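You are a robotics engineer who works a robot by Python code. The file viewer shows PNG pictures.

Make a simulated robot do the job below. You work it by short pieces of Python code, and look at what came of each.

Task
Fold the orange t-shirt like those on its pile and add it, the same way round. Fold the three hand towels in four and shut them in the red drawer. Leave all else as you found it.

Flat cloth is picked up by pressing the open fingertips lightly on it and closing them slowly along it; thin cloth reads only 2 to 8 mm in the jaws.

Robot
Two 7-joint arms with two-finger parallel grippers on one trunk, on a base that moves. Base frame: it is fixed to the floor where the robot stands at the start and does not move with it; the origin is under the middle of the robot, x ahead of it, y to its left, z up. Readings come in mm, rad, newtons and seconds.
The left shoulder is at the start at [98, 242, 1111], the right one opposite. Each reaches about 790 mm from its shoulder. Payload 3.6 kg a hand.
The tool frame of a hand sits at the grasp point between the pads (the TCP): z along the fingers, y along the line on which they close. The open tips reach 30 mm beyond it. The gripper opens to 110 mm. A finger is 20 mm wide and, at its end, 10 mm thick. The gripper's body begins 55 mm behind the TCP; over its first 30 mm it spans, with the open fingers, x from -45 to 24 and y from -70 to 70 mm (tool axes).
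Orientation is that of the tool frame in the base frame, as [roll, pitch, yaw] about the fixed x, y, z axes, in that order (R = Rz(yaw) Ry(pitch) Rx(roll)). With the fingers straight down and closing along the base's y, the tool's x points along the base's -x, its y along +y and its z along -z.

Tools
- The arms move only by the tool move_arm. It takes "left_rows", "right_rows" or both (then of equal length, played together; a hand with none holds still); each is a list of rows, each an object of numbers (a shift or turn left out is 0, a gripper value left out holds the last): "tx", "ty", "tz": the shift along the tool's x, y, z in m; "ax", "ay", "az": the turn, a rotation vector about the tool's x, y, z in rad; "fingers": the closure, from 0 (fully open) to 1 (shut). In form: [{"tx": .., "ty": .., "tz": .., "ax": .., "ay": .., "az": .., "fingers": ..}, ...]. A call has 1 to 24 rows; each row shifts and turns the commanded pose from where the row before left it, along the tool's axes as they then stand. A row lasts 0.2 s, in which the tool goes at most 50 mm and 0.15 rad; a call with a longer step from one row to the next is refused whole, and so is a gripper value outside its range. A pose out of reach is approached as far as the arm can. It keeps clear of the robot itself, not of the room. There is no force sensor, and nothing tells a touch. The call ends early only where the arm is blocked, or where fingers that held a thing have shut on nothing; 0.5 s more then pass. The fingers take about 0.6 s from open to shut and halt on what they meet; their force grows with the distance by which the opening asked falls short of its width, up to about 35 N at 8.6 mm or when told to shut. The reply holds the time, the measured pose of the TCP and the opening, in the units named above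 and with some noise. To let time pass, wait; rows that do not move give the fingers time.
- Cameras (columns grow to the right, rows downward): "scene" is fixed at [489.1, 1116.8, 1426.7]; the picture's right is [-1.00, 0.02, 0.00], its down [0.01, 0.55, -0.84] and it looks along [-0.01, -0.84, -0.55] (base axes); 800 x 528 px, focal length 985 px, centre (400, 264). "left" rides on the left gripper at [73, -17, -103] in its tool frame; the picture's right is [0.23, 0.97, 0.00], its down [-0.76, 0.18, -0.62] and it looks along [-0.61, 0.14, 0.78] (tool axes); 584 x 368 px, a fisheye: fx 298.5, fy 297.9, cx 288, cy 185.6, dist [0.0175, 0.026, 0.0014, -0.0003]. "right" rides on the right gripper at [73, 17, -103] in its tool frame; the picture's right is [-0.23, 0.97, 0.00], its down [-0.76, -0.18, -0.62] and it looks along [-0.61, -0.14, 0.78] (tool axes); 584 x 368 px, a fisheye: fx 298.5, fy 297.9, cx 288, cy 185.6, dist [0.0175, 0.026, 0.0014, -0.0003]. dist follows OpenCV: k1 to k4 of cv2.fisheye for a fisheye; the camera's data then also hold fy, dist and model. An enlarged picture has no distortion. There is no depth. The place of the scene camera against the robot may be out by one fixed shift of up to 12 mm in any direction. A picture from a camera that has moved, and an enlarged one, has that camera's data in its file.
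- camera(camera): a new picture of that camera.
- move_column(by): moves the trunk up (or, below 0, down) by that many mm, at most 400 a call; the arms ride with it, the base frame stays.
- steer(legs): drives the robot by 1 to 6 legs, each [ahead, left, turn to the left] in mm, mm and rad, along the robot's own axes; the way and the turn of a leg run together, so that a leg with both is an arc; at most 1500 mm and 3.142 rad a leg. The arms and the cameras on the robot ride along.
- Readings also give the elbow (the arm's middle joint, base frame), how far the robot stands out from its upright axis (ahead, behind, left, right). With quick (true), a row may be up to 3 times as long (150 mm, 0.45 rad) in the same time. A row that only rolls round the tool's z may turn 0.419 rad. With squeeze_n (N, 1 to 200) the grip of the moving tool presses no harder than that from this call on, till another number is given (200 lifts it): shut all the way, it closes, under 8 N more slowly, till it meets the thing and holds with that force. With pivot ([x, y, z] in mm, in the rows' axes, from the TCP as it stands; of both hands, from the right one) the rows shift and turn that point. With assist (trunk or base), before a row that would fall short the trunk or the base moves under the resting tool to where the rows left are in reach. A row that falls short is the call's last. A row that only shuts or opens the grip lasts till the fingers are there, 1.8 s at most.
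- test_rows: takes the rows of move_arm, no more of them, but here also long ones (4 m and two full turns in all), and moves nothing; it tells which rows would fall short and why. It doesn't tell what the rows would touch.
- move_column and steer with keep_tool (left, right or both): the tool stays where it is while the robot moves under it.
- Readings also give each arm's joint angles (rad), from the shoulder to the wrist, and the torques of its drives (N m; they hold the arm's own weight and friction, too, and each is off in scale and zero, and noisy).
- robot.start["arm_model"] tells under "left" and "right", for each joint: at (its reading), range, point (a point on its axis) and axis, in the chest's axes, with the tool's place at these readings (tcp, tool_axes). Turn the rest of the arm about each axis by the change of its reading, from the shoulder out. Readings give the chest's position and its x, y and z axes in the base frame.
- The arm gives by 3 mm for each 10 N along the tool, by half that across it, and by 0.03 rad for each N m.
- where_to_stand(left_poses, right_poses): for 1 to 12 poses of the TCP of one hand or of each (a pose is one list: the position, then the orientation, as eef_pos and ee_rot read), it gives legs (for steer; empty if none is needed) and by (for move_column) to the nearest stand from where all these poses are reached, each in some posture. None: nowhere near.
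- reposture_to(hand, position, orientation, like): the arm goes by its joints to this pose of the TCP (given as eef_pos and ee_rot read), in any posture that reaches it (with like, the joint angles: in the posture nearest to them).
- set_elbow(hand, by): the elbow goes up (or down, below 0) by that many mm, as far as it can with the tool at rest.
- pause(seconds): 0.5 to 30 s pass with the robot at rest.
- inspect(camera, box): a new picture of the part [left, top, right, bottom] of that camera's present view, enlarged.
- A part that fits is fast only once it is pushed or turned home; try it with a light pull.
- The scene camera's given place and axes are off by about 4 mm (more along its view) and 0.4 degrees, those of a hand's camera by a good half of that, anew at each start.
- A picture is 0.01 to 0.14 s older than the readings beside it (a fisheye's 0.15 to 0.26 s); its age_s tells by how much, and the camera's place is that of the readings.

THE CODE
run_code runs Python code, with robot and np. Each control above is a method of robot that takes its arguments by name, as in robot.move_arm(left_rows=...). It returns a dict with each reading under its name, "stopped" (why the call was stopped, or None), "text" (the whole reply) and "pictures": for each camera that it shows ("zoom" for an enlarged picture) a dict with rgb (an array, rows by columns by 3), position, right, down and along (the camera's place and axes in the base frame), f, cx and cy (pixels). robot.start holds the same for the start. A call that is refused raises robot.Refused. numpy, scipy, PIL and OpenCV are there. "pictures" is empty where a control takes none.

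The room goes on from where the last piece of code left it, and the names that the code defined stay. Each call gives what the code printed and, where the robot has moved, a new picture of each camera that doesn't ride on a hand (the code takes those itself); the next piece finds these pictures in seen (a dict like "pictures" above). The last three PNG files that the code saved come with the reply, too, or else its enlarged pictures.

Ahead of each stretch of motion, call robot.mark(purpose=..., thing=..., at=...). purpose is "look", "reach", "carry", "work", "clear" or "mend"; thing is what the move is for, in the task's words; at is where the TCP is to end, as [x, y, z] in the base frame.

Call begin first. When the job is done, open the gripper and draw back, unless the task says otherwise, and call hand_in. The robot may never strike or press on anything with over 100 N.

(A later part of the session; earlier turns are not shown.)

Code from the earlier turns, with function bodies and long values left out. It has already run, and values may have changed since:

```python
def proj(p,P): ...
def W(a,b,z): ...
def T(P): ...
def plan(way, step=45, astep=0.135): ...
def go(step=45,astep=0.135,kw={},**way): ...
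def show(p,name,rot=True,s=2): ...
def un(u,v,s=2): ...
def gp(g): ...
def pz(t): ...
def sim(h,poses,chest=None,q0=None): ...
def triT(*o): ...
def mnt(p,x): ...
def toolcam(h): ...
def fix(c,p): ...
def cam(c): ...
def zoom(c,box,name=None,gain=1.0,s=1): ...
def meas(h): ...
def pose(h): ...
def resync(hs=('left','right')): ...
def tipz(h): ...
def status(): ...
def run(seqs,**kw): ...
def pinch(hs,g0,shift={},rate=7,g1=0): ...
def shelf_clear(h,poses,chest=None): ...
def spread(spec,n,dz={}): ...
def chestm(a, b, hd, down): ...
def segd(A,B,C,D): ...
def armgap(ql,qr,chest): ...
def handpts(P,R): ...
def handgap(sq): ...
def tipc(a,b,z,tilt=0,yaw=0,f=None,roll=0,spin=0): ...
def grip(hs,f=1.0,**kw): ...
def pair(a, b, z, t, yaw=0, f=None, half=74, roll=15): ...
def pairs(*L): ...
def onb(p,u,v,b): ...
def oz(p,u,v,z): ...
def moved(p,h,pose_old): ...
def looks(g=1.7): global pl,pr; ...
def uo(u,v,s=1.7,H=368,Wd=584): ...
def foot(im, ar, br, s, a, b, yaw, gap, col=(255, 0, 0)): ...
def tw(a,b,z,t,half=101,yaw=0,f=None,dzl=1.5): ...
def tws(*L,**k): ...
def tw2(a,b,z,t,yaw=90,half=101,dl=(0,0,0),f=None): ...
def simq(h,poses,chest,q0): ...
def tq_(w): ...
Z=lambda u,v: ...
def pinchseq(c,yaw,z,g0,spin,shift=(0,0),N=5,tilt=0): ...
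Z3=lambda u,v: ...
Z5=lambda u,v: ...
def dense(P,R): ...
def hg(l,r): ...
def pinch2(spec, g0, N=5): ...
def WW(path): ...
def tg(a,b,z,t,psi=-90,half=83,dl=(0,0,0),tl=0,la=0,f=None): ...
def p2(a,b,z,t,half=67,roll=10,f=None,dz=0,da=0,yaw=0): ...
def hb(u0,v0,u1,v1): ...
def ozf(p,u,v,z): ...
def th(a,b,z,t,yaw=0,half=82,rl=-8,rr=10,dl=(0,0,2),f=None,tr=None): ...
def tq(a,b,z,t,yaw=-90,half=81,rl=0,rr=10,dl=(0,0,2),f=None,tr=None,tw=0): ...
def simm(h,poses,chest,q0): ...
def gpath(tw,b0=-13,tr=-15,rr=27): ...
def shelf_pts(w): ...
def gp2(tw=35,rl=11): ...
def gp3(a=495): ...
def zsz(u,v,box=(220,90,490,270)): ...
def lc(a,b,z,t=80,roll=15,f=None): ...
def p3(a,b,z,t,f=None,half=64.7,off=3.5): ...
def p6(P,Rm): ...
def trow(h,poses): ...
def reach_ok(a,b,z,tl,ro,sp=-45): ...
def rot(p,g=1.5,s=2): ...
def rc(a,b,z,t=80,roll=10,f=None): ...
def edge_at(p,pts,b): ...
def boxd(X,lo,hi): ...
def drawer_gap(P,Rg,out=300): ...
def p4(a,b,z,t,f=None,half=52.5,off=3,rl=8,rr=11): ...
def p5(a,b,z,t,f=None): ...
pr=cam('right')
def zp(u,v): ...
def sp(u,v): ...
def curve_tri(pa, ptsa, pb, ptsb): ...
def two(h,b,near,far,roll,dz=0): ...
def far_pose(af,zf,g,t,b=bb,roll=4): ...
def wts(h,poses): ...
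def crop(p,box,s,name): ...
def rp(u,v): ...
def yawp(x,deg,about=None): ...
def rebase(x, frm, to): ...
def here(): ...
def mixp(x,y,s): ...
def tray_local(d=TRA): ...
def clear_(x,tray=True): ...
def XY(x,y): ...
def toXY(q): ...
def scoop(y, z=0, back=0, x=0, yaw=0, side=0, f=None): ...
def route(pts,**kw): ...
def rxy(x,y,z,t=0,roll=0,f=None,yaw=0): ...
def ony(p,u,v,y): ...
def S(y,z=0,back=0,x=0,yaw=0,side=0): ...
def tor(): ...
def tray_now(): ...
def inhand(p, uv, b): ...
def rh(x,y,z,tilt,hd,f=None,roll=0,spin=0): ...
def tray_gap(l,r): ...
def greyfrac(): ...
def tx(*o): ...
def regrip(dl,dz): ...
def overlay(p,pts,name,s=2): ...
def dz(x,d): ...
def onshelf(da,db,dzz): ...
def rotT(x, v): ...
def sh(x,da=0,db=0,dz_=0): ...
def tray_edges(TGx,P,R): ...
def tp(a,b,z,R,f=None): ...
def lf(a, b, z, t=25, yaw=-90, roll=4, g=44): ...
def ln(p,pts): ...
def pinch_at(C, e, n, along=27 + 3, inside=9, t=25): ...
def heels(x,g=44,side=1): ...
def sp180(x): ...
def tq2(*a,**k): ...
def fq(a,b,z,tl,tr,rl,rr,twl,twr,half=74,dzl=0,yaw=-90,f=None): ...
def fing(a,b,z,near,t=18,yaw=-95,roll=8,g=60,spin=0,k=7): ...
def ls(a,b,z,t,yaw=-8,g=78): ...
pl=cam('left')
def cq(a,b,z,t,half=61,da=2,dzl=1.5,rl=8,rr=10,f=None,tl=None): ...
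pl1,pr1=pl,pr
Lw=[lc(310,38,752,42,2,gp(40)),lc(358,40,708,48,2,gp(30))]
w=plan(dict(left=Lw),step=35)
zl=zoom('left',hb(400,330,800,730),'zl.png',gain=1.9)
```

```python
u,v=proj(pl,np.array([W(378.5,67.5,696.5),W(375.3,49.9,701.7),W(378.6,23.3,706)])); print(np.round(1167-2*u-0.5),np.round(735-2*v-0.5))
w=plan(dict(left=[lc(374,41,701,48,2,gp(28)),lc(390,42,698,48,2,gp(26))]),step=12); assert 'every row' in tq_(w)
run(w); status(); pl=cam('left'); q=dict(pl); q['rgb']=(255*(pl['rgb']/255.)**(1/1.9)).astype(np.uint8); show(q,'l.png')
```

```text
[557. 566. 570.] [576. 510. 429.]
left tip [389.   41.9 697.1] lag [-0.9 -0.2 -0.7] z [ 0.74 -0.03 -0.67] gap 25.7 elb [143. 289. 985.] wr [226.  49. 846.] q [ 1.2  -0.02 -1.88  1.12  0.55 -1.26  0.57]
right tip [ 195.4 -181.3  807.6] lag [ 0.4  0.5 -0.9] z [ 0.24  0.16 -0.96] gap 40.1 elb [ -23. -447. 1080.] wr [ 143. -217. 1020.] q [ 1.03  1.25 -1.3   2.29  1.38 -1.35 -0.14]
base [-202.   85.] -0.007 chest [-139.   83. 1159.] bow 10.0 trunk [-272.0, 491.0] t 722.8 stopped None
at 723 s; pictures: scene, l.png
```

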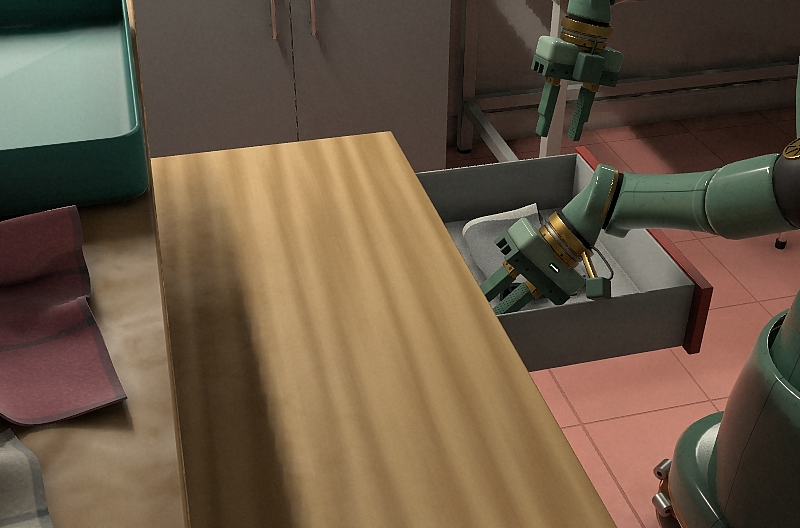

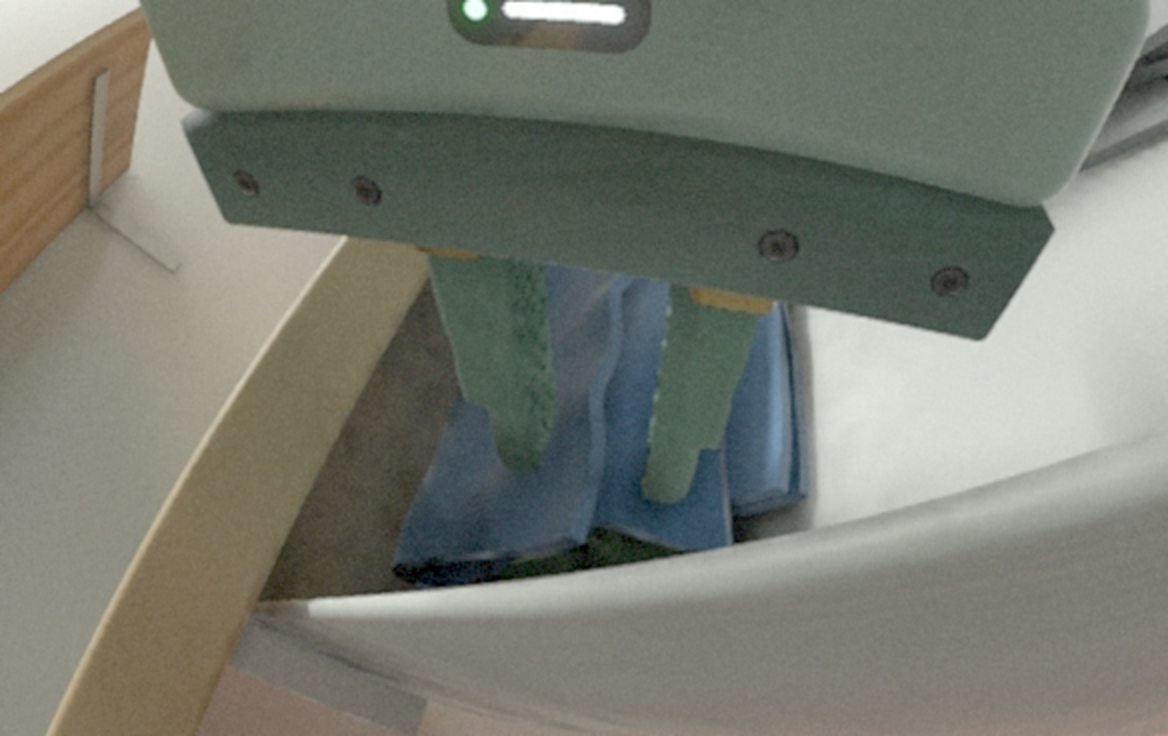

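```python
print(zl['rgb'].shape)
print('L4 corner',triT((zl,583-243,583-303),(pl,*un(583,540))),triT((zl,583-243,583-303),(pl,*un(583,540)),(pl1,*un(107,731))))
print('L3 corner',triT((zl,583-418,583-314),(pl,*un(733,546))),'L1',triT((zl,583-512,583-250),(pl,*un(806,497))))
print([onb(pl,*un(*uv),b) for uv,b in [((597,470),48),((597,450),42),((597,410),32)]])
print([T(q).round() for q in heels(meas('left'),26,1)])
```

```text
(584, 584, 3)
L4 corner (array([530.9,  -4.7, 592. ]), [1.9, 1.9]) (array([382.3,  66.3, 696.5]), [4.6, 5.2, 1.4])
L3 corner (array([468. , -12.5, 541.3]), [1.2, 1.2]) L1 (array([455.4, -65.5, 490.1]), [0.6, 0.6])
[array([389.,  48., 698.]), array([390.,  42., 699.]), array([389.,  32., 703.])]
[array([381.,  52., 687.]), array([374.,  52., 680.]), array([398.,  52., 707.]), array([405.,  52., 714.])]
at 723 s; pictures: none, as the robot has not moved
```

```python
go(left=[lc(396,42,699,48,2,gp(16))]); grip(['left']); status(); pl=cam('left'); q=dict(pl); q['rgb']=(255*(pl['rgb']/255.)**(1/1.9)).astype(np.uint8); show(q,'l.png')
```

```text
left tip [395.4  41.8 697.9] lag [-0.5 -0.4 -0.8] z [ 0.74 -0.03 -0.67] gap 5.0 elb [143. 286. 986.] wr [232.  48. 846.] q [ 1.2  -0.03 -1.87  1.09  0.56 -1.24  0.56]
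right tip [ 195.4 -181.3  807.6] lag [ 0.4  0.5 -0.9] z [ 0.24  0.16 -0.96] gap 40.1 elb [ -24. -447. 1080.] wr [ 142. -217. 1020.] q [ 1.03  1.25 -1.3   2.29  1.38 -1.35 -0.14]
base [-202.   85.] -0.007 chest [-139.   84. 1159.] bow 10.0 trunk [-272.0, 491.0] t 728.8 stopped None
at 729 s; pictures: scene, l.png
```

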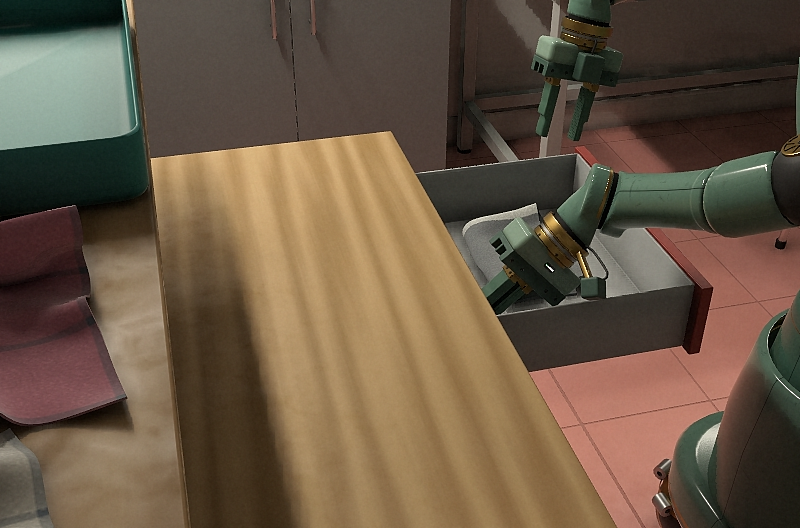

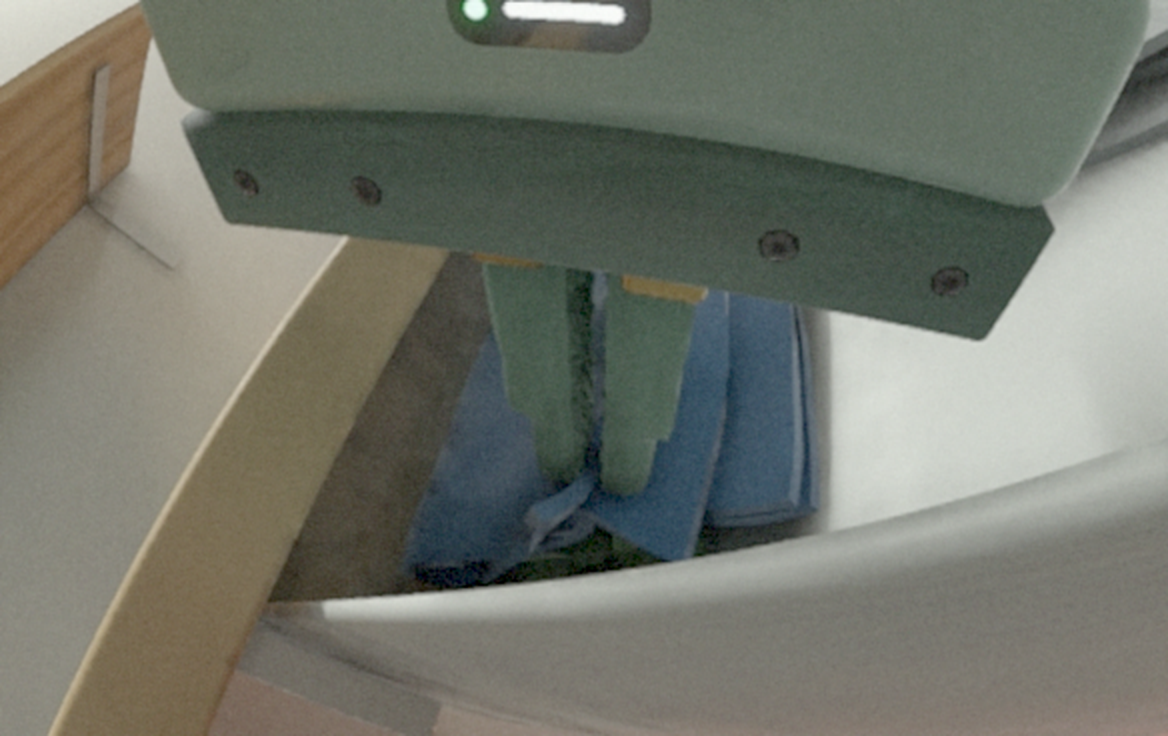

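```python
zl=zoom('left',hb(470,380,740,620),'zl.png',gain=2.3)
zr=zoom('right',hb(620,240,960,560),'zr.png',gain=2.0)
```

```text
at 729 s; pictures: zl.png, zr.png
```

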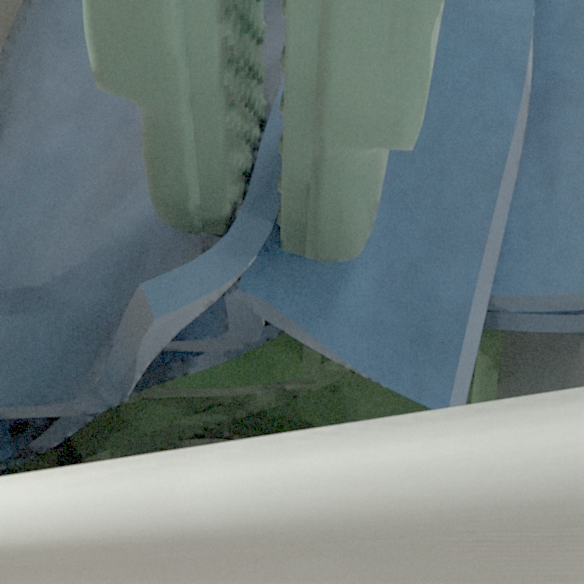

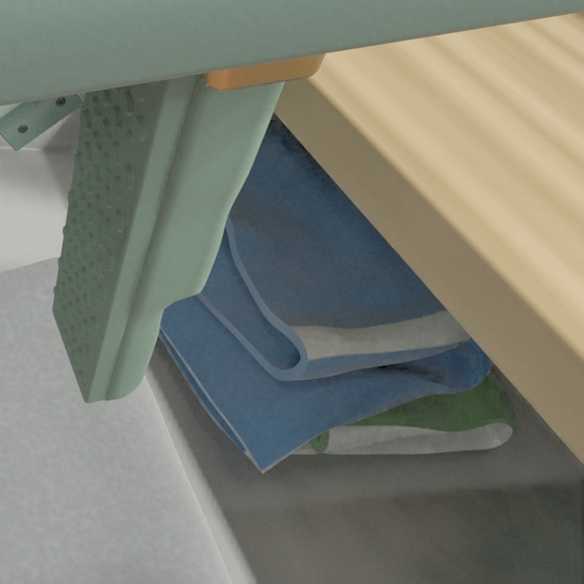

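```python
robot.mark(purpose='mend',thing='blue hand towel (even its edges)',at=[float(v) for v in lc(362,34,703,48,2)[0]])
go(step=9,left=[lc(380,38,702,48,2),lc(362,34,703,48,2)]); status(); looks(1.9)
zl=zoom('left',hb(400,330,830,730),'zl.png',gain=2.0)
zr=zoom('right',hb(620,240,960,560),'zr.png',gain=2.0)
```

```text
left tip [361.7  33.7 702.3] lag [-0.2 -0.4 -0.4] z [ 0.74 -0.03 -0.67] gap 3.1 elb [140. 293. 981.] wr [198.  41. 851.] q [ 1.18 -0.01 -1.87  1.23  0.56 -1.38  0.64]
right tip [ 195.  -181.2  808.3] lag [ 0.1  0.6 -0.2] z [ 0.24  0.16 -0.96] gap 40.1 elb [ -24. -446. 1081.] wr [ 142. -217. 1021.] q [ 1.03  1.25 -1.3   2.29  1.38 -1.35 -0.14]
base [-202.   85.] -0.007 chest [-139.   84. 1159.] bow 10.0 trunk [-272.0, 491.0] t 730.2 stopped None
at 730 s; pictures: scene, r.png, zl.png, zr.png
```

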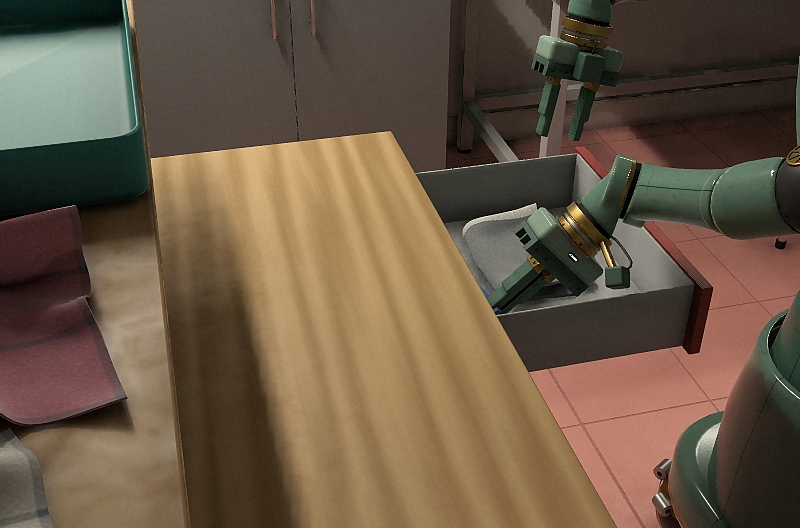

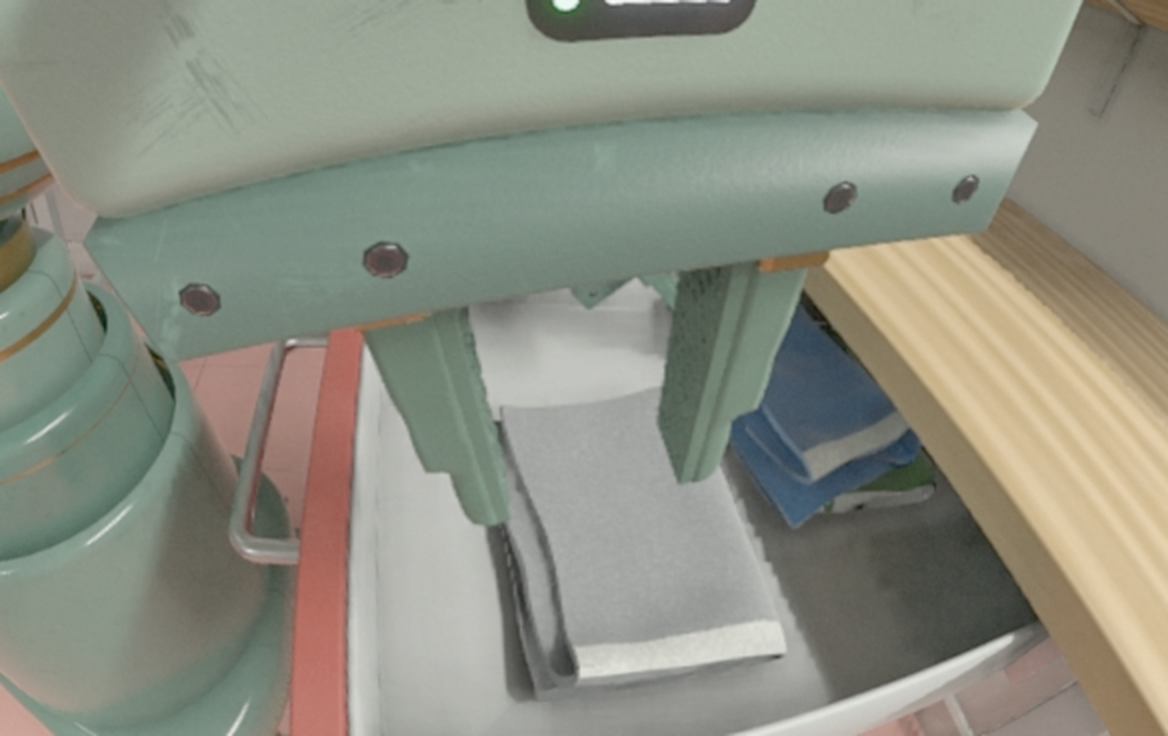

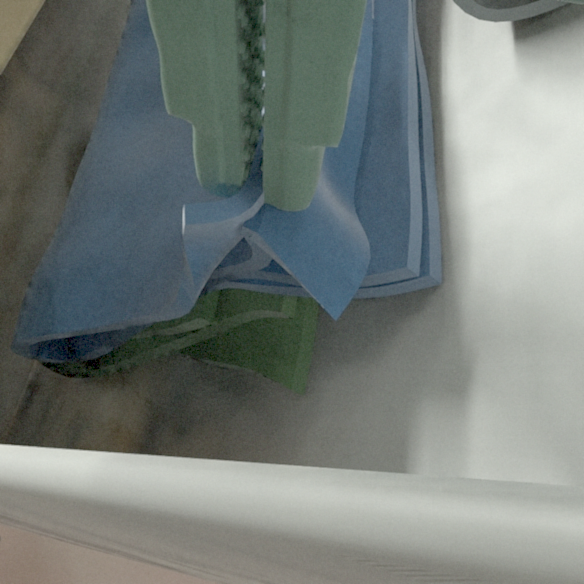

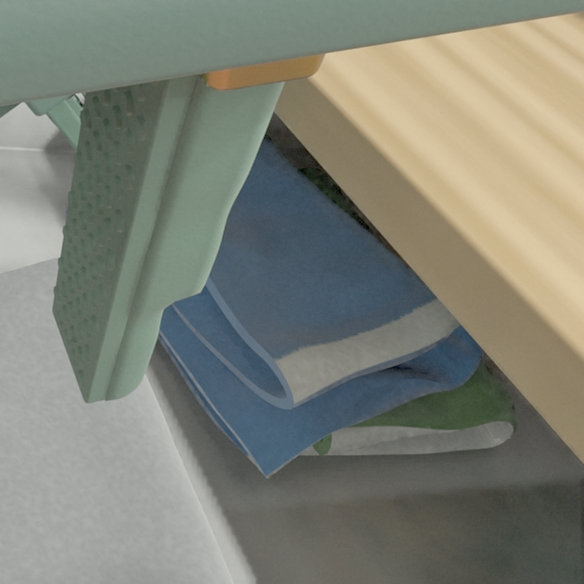

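```python
print('L1',oz(zl,583-441,583-284,662),'L3',oz(zl,583-337,583-320,685),'L4',onb(zl,583-185,583-210,58),'green',oz(zl,583-304,583-392,662),'fold',onb(zl,583-15,583-348,68))
go(step=8,left=[lc(360,34,707,46,2,gp(25)),lc(356,34,714,43,2,gp(52))]); status(); looks(1.9)
zl=zoom('left',hb(400,330,830,730),'zl.png',gain=2.0)
zr=zoom('right',hb(620,240,960,560),'zr.png',gain=2.0)
```

```text
L1 [344.  47. 662.] L3 [351.  64. 685.] L4 [357.  58. 723.] green [382.  69. 662.] fold [462.  68. 703.]
left tip [355.   34.3 713.1] lag [-0.9  0.5 -0.5] z [ 0.68 -0.04 -0.73] gap 51.7 elb [147. 302. 990.] wr [205.  43. 874.] q [ 1.21  0.02 -1.83  1.3   0.68 -1.4   0.57]
right tip [ 194.8 -181.1  808.1] lag [-0.1  0.7 -0.4] z [ 0.24  0.16 -0.96] gap 40.1 elb [ -24. -446. 1080.] wr [ 142. -217. 1021.] q [ 1.03  1.25 -1.3   2.29  1.38 -1.35 -0.14]
base [-202.   85.] -0.007 chest [-139.   84. 1159.] bow 10.0 trunk [-272.0, 491.0] t 731.2 stopped None
at 731 s; pictures: scene, r.png, zl.png, zr.png
```

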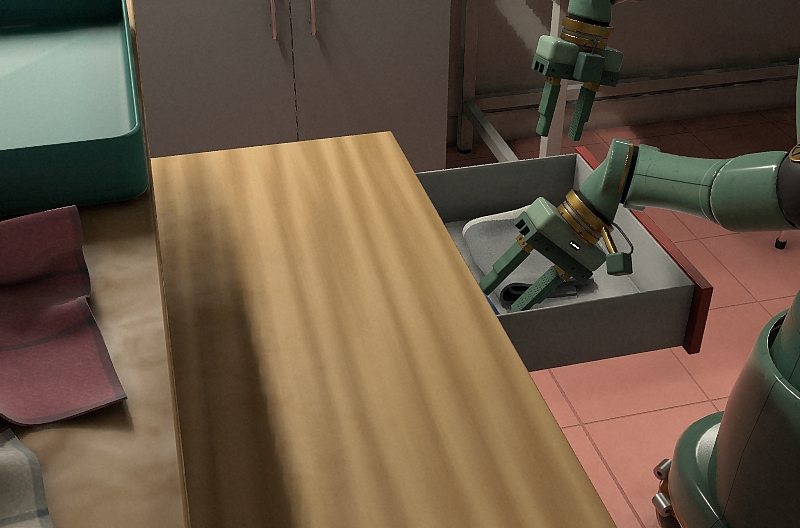

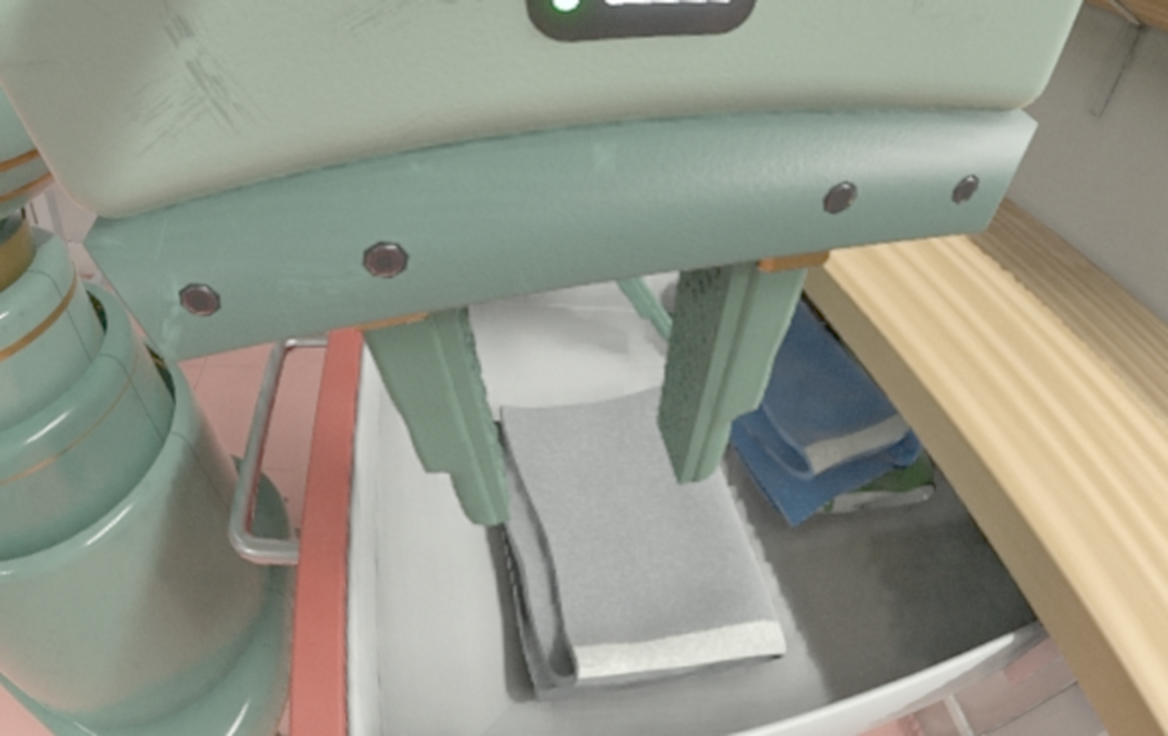

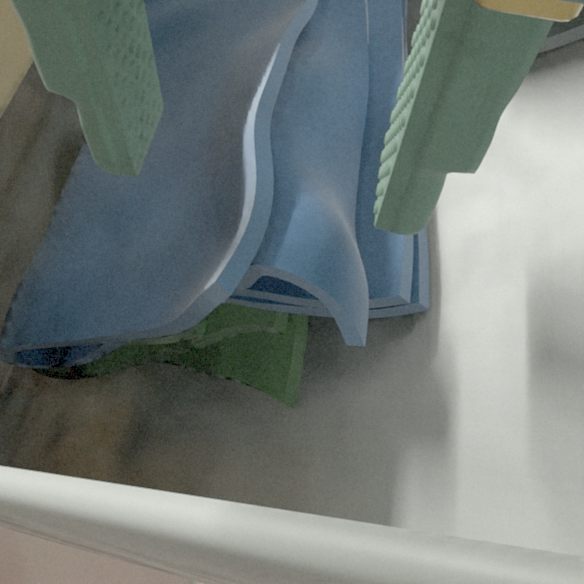

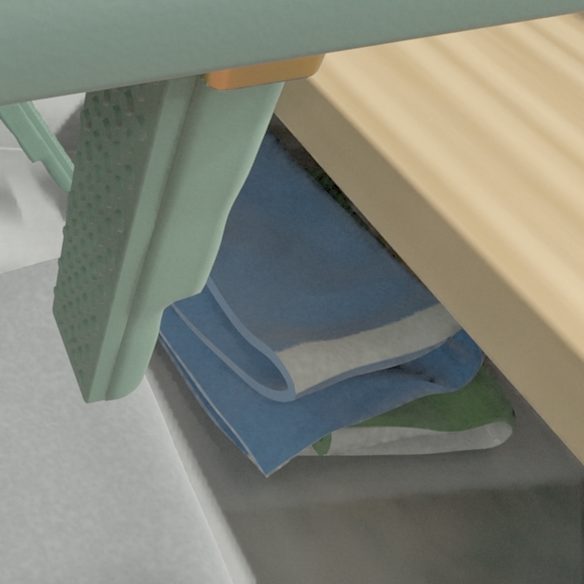

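```python
zlA=zl; plA=pl
go(left=[lc(325,30,760,38,4,gp(52))]); status(); looks(1.9)
zl=zoom('left',hb(420,420,740,736),'zl.png',gain=2.0)
```

```text
left tip [324.4  30.1 758.5] lag [-0.5 -0.  -0.9] z [ 0.61 -0.07 -0.79] gap 51.7 elb [ 159.  323. 1009.] wr [189.  45. 933.] q [ 1.28  0.09 -1.76  1.54  0.88 -1.57  0.59]
right tip [ 194.9 -181.2  807.8] lag [-0.   0.6 -0.7] z [ 0.24  0.16 -0.96] gap 40.1 elb [ -24. -446. 1080.] wr [ 142. -217. 1021.] q [ 1.03  1.25 -1.3   2.29  1.38 -1.35 -0.14]
base [-202.   85.] -0.007 chest [-139.   83. 1159.] bow 10.0 trunk [-272.0, 491.0] t 732.0 stopped None
at 732 s; pictures: scene, l.png, r.png, zl.png
```

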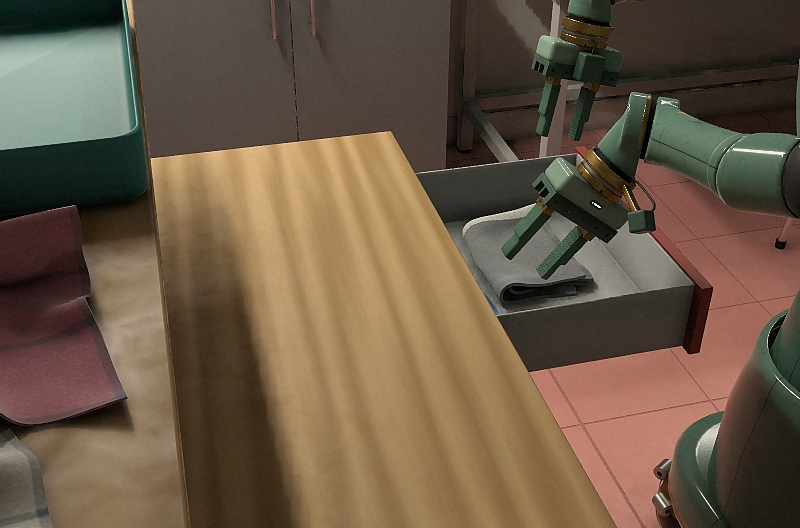

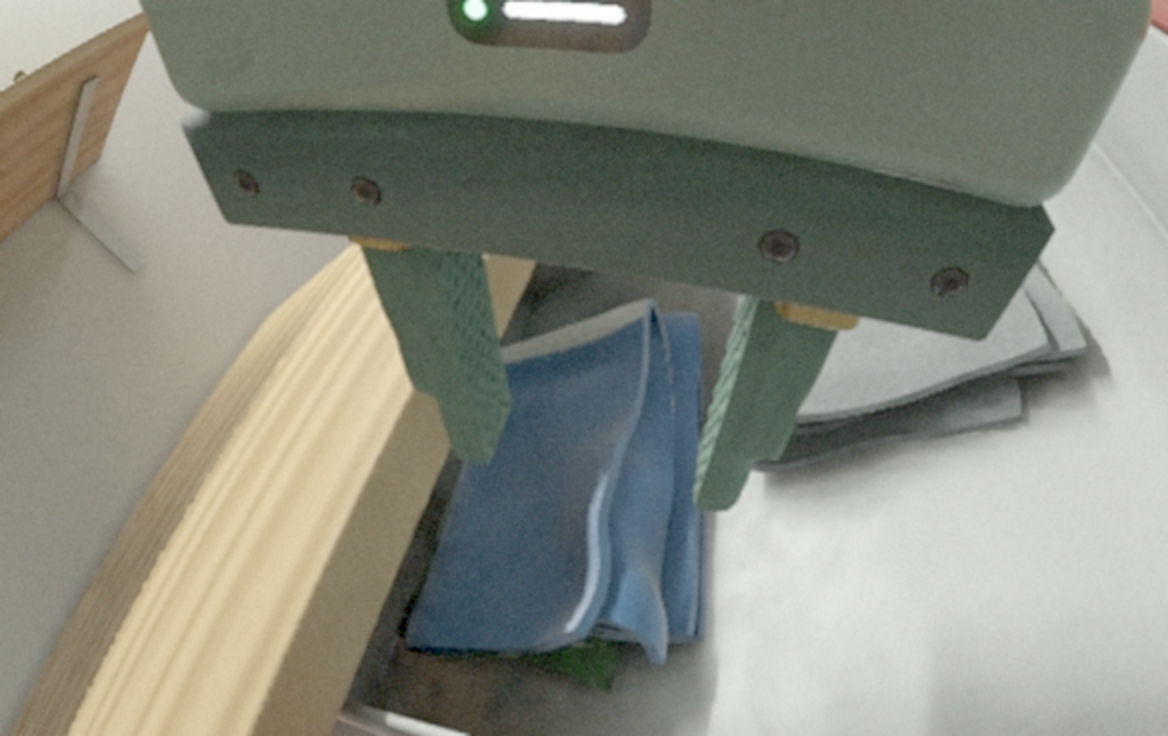

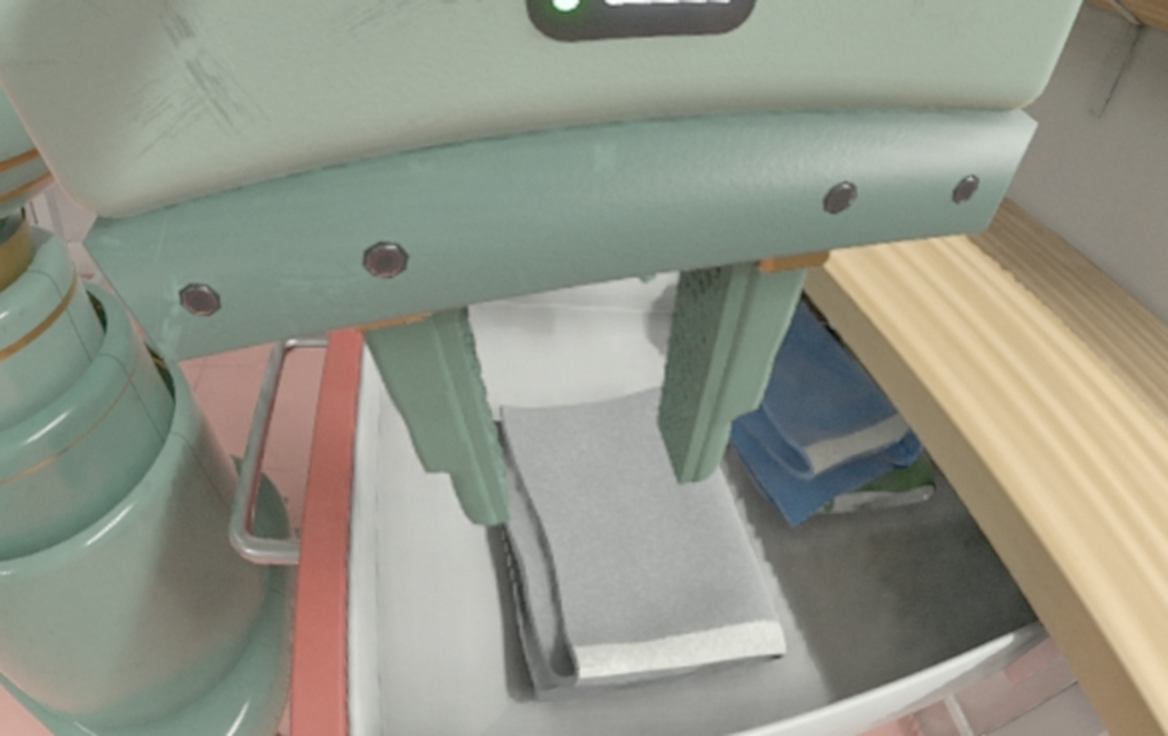

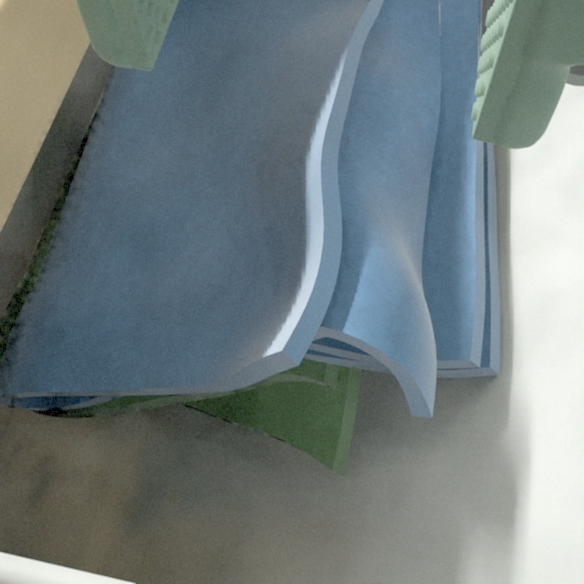

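```python
def zz(u,v): return 583-u,583-v
for n,a,b in [('L4',(213,298),(292,358)),('L3',(357,345),(425,416)),('L2',(405,302),(476,366)),('L1',(428,308),(498,375)),('green',(290,406),(338,470)),('L3 hump',(262,268),(330,330)),('fold',(3,350),(8,400))]:
    print(n,triT((zlA,*zz(*a)),(zl,*zz(*b))))
curve_tri(zl,[zz(*q) for q in [(318,300),(330,220),(335,120),(370,15)]],zlA,[zz(*q) for q in [(213,298),(250,250),(264,200),(260,130),(280,60),(312,5)]])
```

```text
L4 (array([360.6,  63.9, 713.7]), [2.1, 2.1])
L3 (array([355.1,  59.3, 674.3]), [0.6, 0.6])
L2 (array([350.4,  45.1, 664. ]), [0.5, 0.5])
L1 (array([346.6,  45.4, 660.2]), [0.2, 0.2])
green (array([389.2,  66.4, 656.6]), [0.5, 0.5])
L3 hump (array([362.6,  52.4, 701.4]), [0.7, 0.7])
fold (array([444.5,  71.9, 713.8]), [0.1, 0.1])
   (array([361.6,  48.3, 707.5]), [0.0, 0.0]) 51
   (array([357.1,  34.6, 714.3]), [0.0, 0.0]) 100
   (array([368.3,   5. , 708.2]), [0.1, 0.1]) 140
   (array([374. , -35.6, 698.4]), [0.1, 0.1]) 189
at 732 s; pictures: none, as the robot has not moved
```

```python
def lo_(a,b,z,t=48,g=64,ro=2):
    return lc(a+g/2*np.cos(np.radians(t)),b,z+g/2*np.sin(np.radians(t)),t,ro,gp(g))
Lw=[lo_(328,57,692),lo_(345,59,669.5)]
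print([drawer_gap(*x[:2]) for x in Lw+[lo_(364,59,669)]])
w=plan(dict(left=Lw),step=25); assert 'every row' in tq_(w) and min(min(drawer_gap(*x[:2])) for x in w['left'])>8
robot.mark(purpose='mend',thing='blue hand towel (flatten its corner)',at=[float(v) for v in lo_(364,59,669)[0]])
run(w); status(); looks(1.9)
zl=zoom('left',hb(480,340,860,700),'zl.png',gain=2.0)
```

```text
[[19, 259, 62, 68], [16, 261, 79, 61], [16, 261, 98, 44]]
left tip [365.9  58.4 692.4] lag [-0.4 -0.6 -0.5] z [ 0.74 -0.03 -0.67] gap 63.7 elb [141. 313. 979.] wr [203.  67. 841.] q [ 1.17  0.06 -1.88  1.26  0.52 -1.34  0.64]
right tip [ 195.  -181.3  808. ] lag [ 0.   0.5 -0.5] z [ 0.24  0.16 -0.96] gap 40.1 elb [ -24. -447. 1081.] wr [ 142. -217. 1021.] q [ 1.03  1.25 -1.3   2.29  1.38 -1.35 -0.14]
base [-202.   85.] -0.007 chest [-139.   83. 1159.] bow 10.0 trunk [-272.0, 491.0] t 733.3 stopped None
at 733 s; pictures: scene, l.png, r.png, zl.png
```

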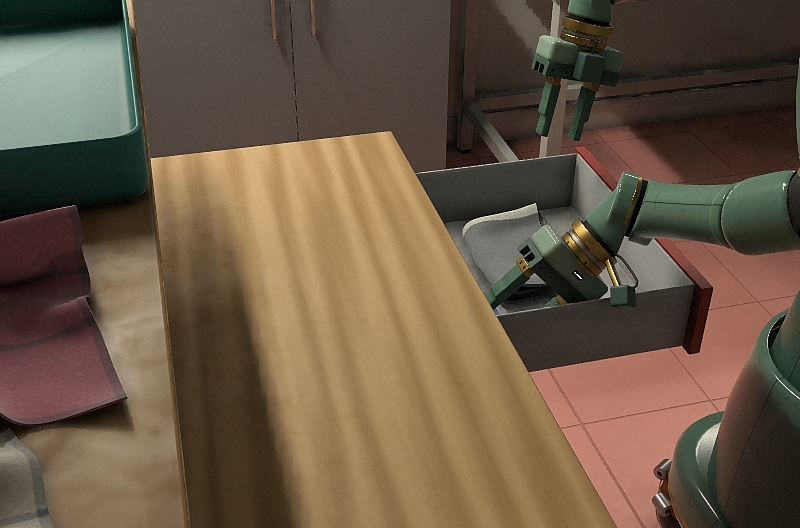

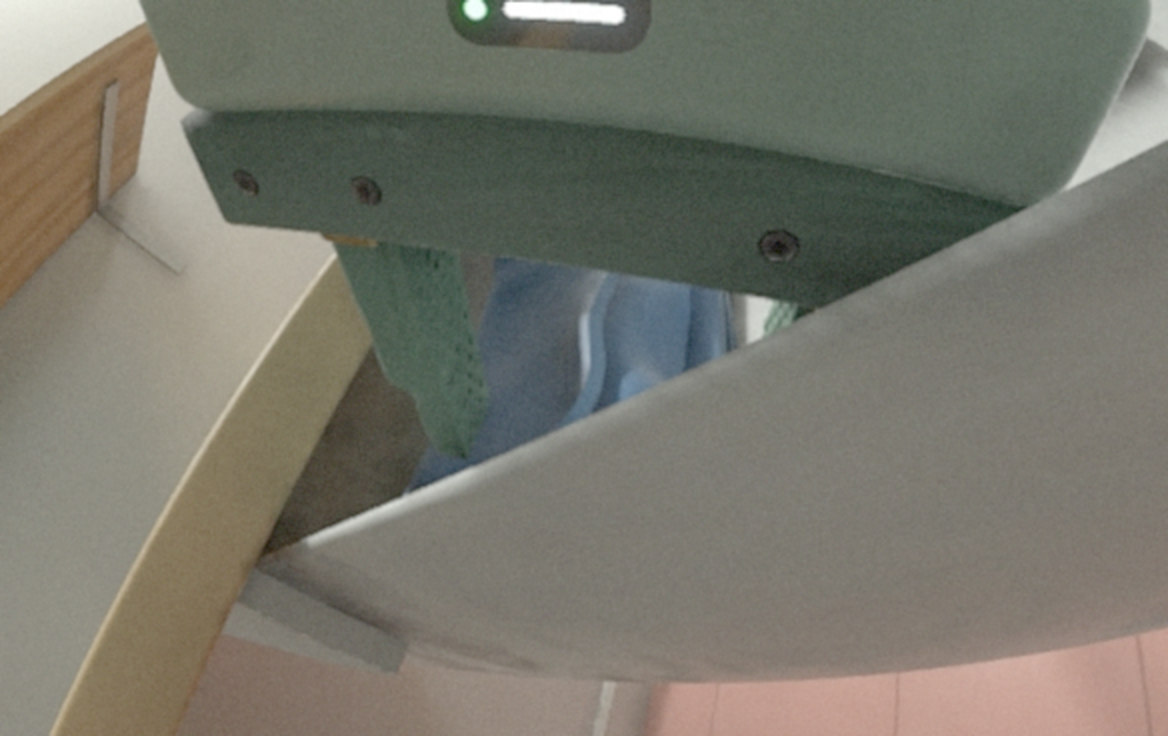

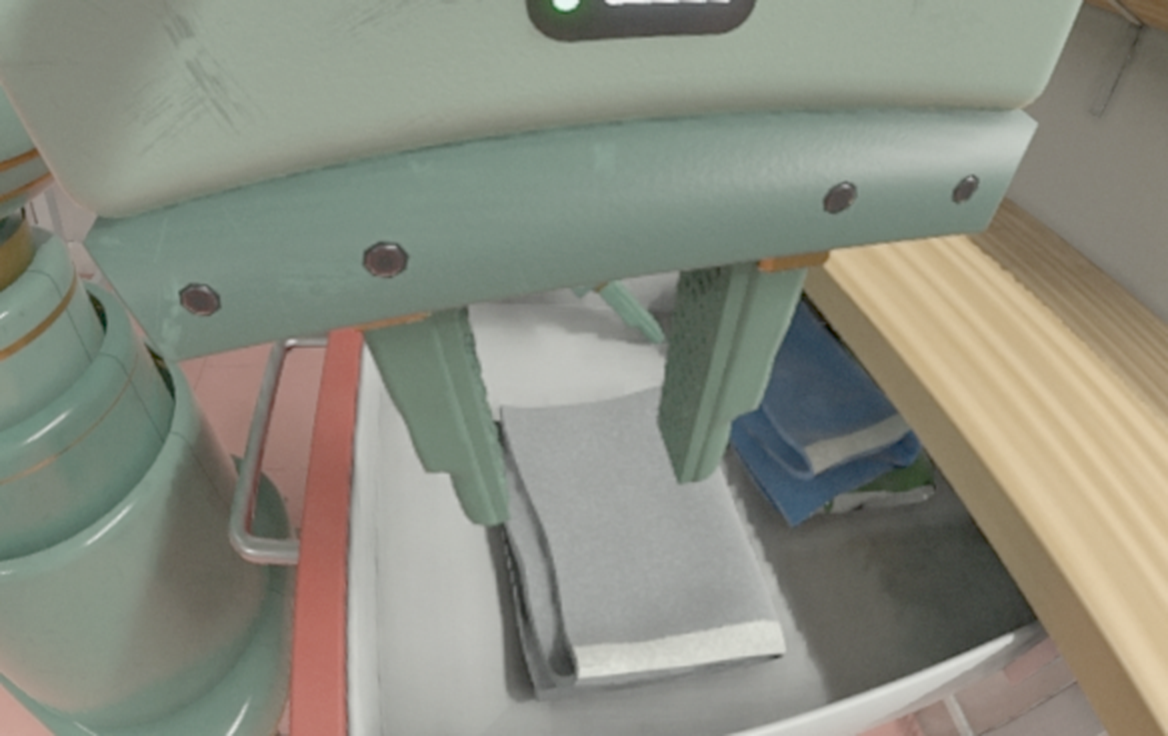

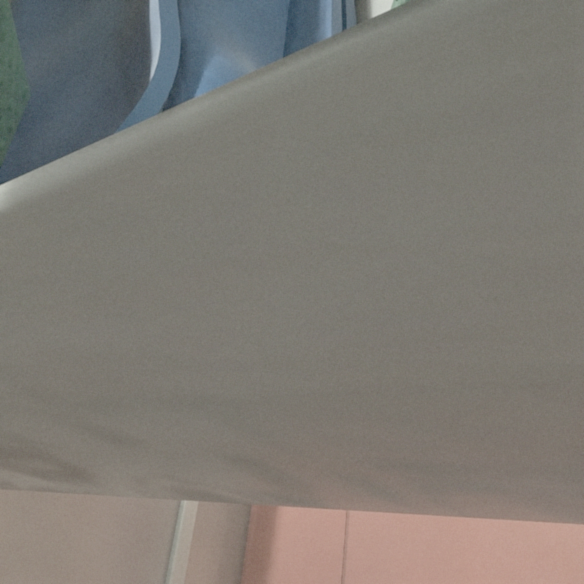

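```python
Lw=[lo_(364,59,668.5),lo_(363,58,678),lo_(357,57,688),lo_(340,56,689),lo_(322,54,688),lc(325,30,760,38,4,gp(64))]
w=plan(dict(left=Lw),step=[12,12,12,12,12,35]); assert 'every row' in tq_(w); print([min(drawer_gap(*x[:2])) for x in w['left']])
run(w); status(); looks(1.9)
zlB=zl=zoom('left',hb(420,420,760,736),'zl.png',gain=2.0)
```

```text
[16, 16, 17, 19, 20, 20, 21, 22, 34, 58]
left tip [323.9  30.4 759. ] lag [-1.   0.6 -0.4] z [ 0.61 -0.07 -0.79] gap 63.7 elb [ 159.  325. 1009.] wr [189.  47. 933.] q [ 1.27  0.1  -1.76  1.55  0.87 -1.57  0.59]
right tip [ 194.8 -181.4  807.9] lag [-0.2  0.4 -0.6] z [ 0.24  0.16 -0.96] gap 40.1 elb [ -24. -447. 1081.] wr [ 142. -217. 1020.] q [ 1.03  1.25 -1.3   2.29  1.38 -1.35 -0.14]
base [-202.   85.] -0.007 chest [-139.   83. 1159.] bow 10.0 trunk [-272.0, 491.0] t 735.6 stopped None
at 736 s; pictures: scene, l.png, r.png, zl.png
```

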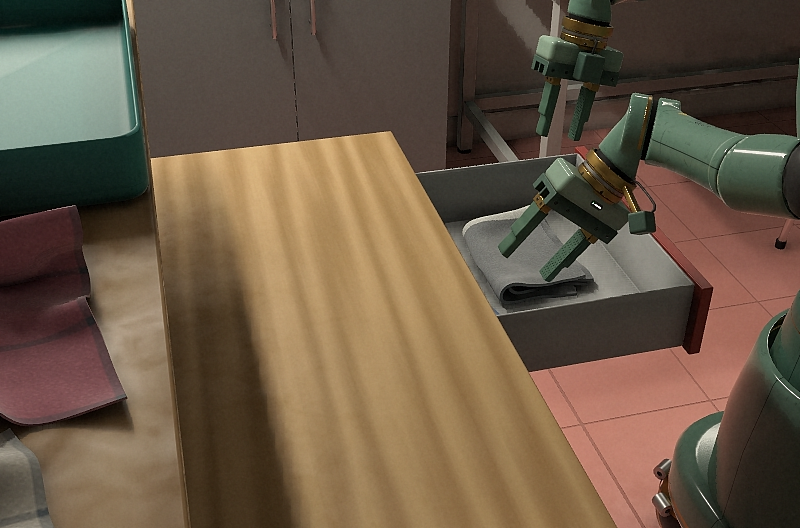

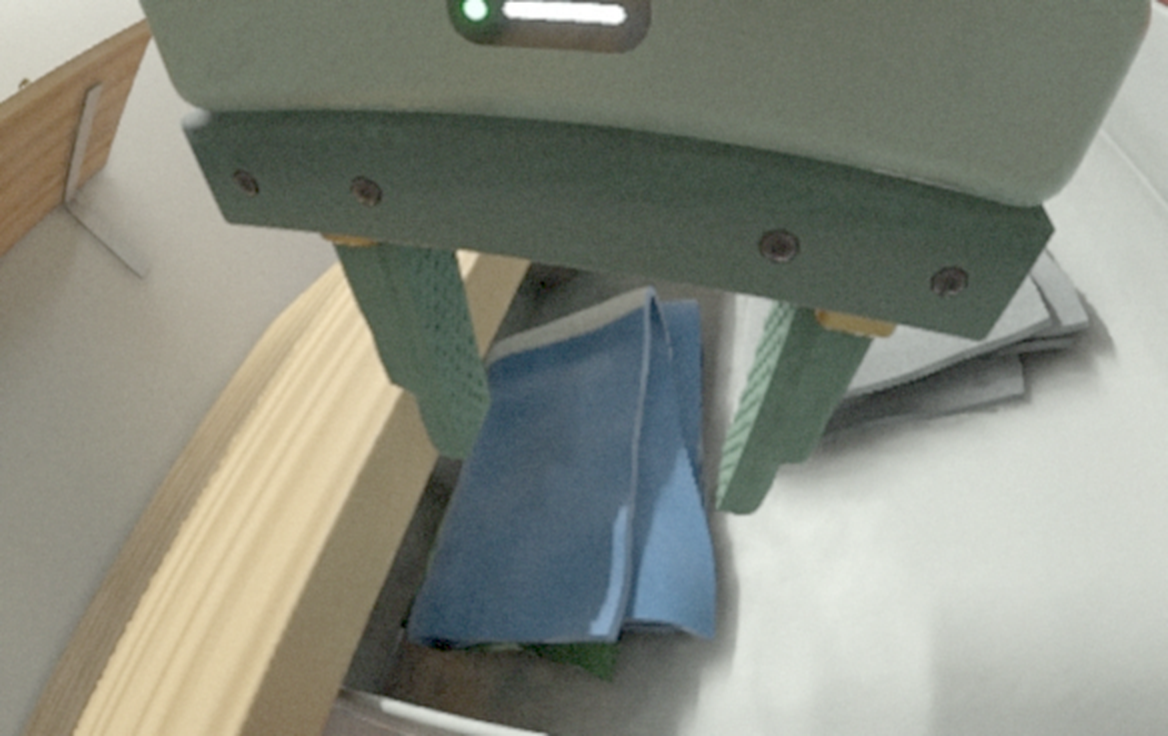

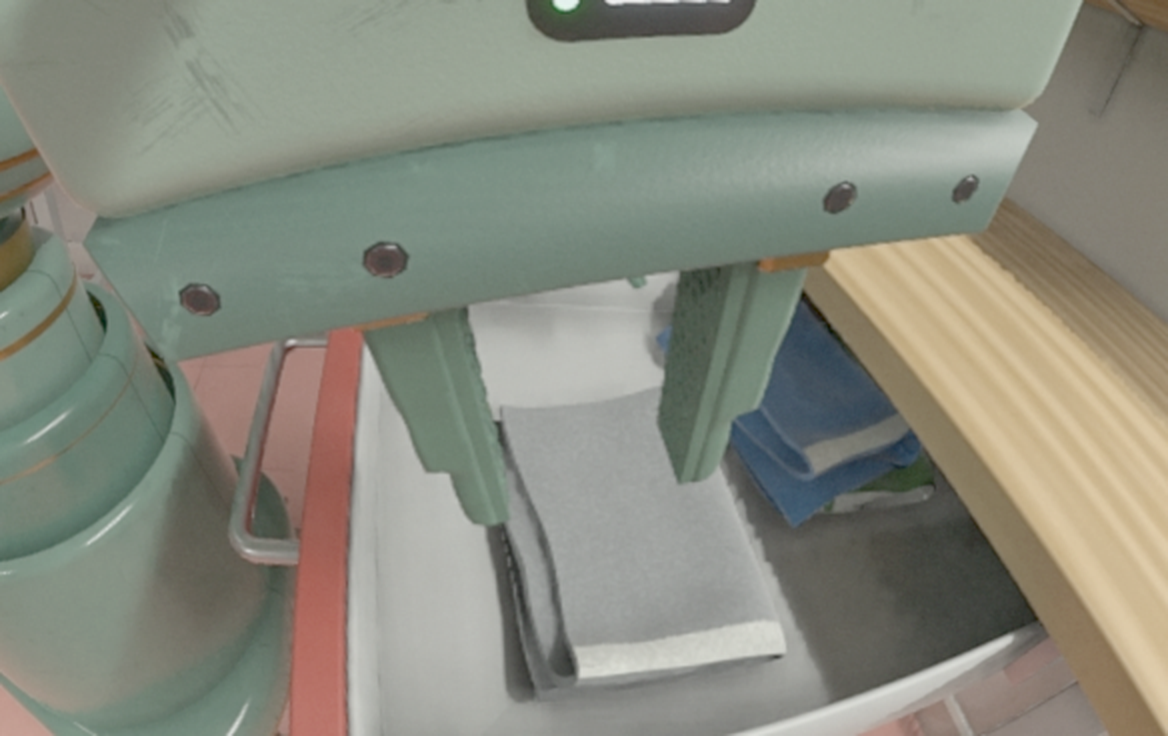

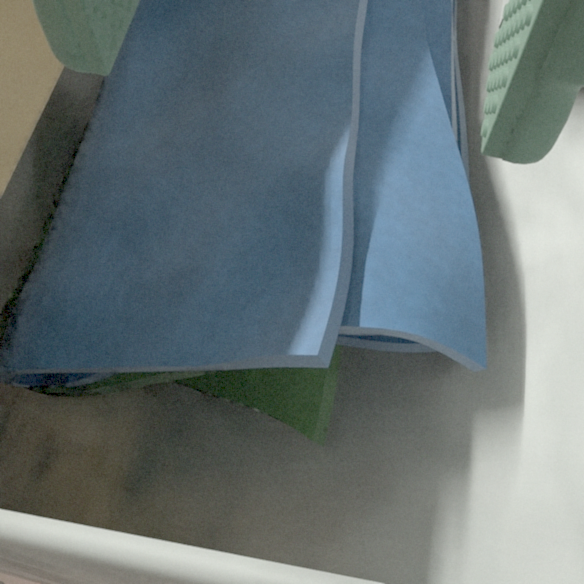

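```python
print('L4',oz(zl,*zz(326,362),700),'L3',oz(zl,*zz(485,368),678))
Lw=[lc(290,70,850,32,6,gp(90)),lc(250,210,900,28,8,gp(110))]
Rw=[rc(120,-188,800,13,8,gp(10)),rc(93,-190,765,13,8,1.0)]
P_=[rc(100,-190,730,14,8,1.0),rc(260,-190,724,35,8),rc(380,-190,720,60,8),rc(411,-190,720,64,8)]
sim('right',Rw+P_)
w=plan(dict(left=Lw,right=Rw)); print(len(w['left']),tq_(w),[min(drawer_gap(*x[:2])) for x in w['right']],[min(drawer_gap(*x[:2])) for x in w['left']]); assert 'every row' in tq_(w)
print(tq_(plan(dict(right=Rw+P_),step=60,astep=0.2)))
robot.mark(purpose='reach',thing='red drawer',at=[float(v) for v in P_[0][0]])
run(w); status(); looks(); ps=cam('scene')
```

```text
L4 [357.  58. 700.] L3 [332.  51. 678.]
right [ 113. -192.  829.] err 0 worst 0 q [ 0.91  1.39 -1.37  2.49  1.18 -1.31 -0.01] elb [ -62. -461. 1098.] wr [  71. -219. 1012.] d 247.0
right [  86. -194.  794.] err 0 worst 0 q [ 0.79  1.39 -1.44  2.48  0.96 -1.21  0.03] elb [ -71. -461. 1090.] wr [  44. -221.  977.] d 251.0
right [  93. -194.  759.] err 0 worst 0 q [ 0.75  1.33 -1.47  2.37  0.84 -1.14  0.03] elb [ -64. -455. 1070.] wr [  47. -221.  941.] d 280.0
right [ 243. -194.  748.] err 0 worst 0 q [ 0.8   1.12 -1.37  2.03  0.54 -0.93 -0.02] elb [ -24. -428. 1028.] wr [ 135. -221.  902.] d 366.0
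right [ 354. -194.  735.] err 0 worst 0 q [ 0.65  0.87 -1.16  1.62 -0.24 -0.62  0.2 ] elb [  -9. -380.  964.] wr [ 191. -221.  829.] d 456.0
right [ 384. -194.  733.] err 0 worst 0 q [ 0.66  0.78 -1.11  1.48 -0.4  -0.54  0.25] elb [   0. -361.  950.] wr [ 215. -221.  815.] d 482.0
7 every row is in reach [65, 53, 49, 41, 34, 29, 29] [75, 88, 109, 116, 132, 154, 182]
every row is in reach
left tip [250.  210.4 898.1] lag [ 0.   0.5 -0.6] z [ 0.46 -0.14 -0.87] gap 109.6 elb [ 113.  529. 1096.] wr [ 148.  242. 1093.] q [ 1.49  0.81 -1.54  2.35  1.37 -1.71  0.5 ]
right tip [  93.  -190.   762.8] lag [ 0.1 -0.2 -0.7] z [ 0.22  0.15 -0.96] gap 0.0 elb [ -73. -461. 1091.] wr [  44. -222.  977.] q [ 0.78  1.4  -1.42  2.48  0.96 -1.19  0.01]
base [-202.   85.] -0.007 chest [-138.   83. 1159.] bow 10.1 trunk [-272.0, 491.0] t 737.5 stopped None
at 737 s; pictures: scene, l.png, r.png
```

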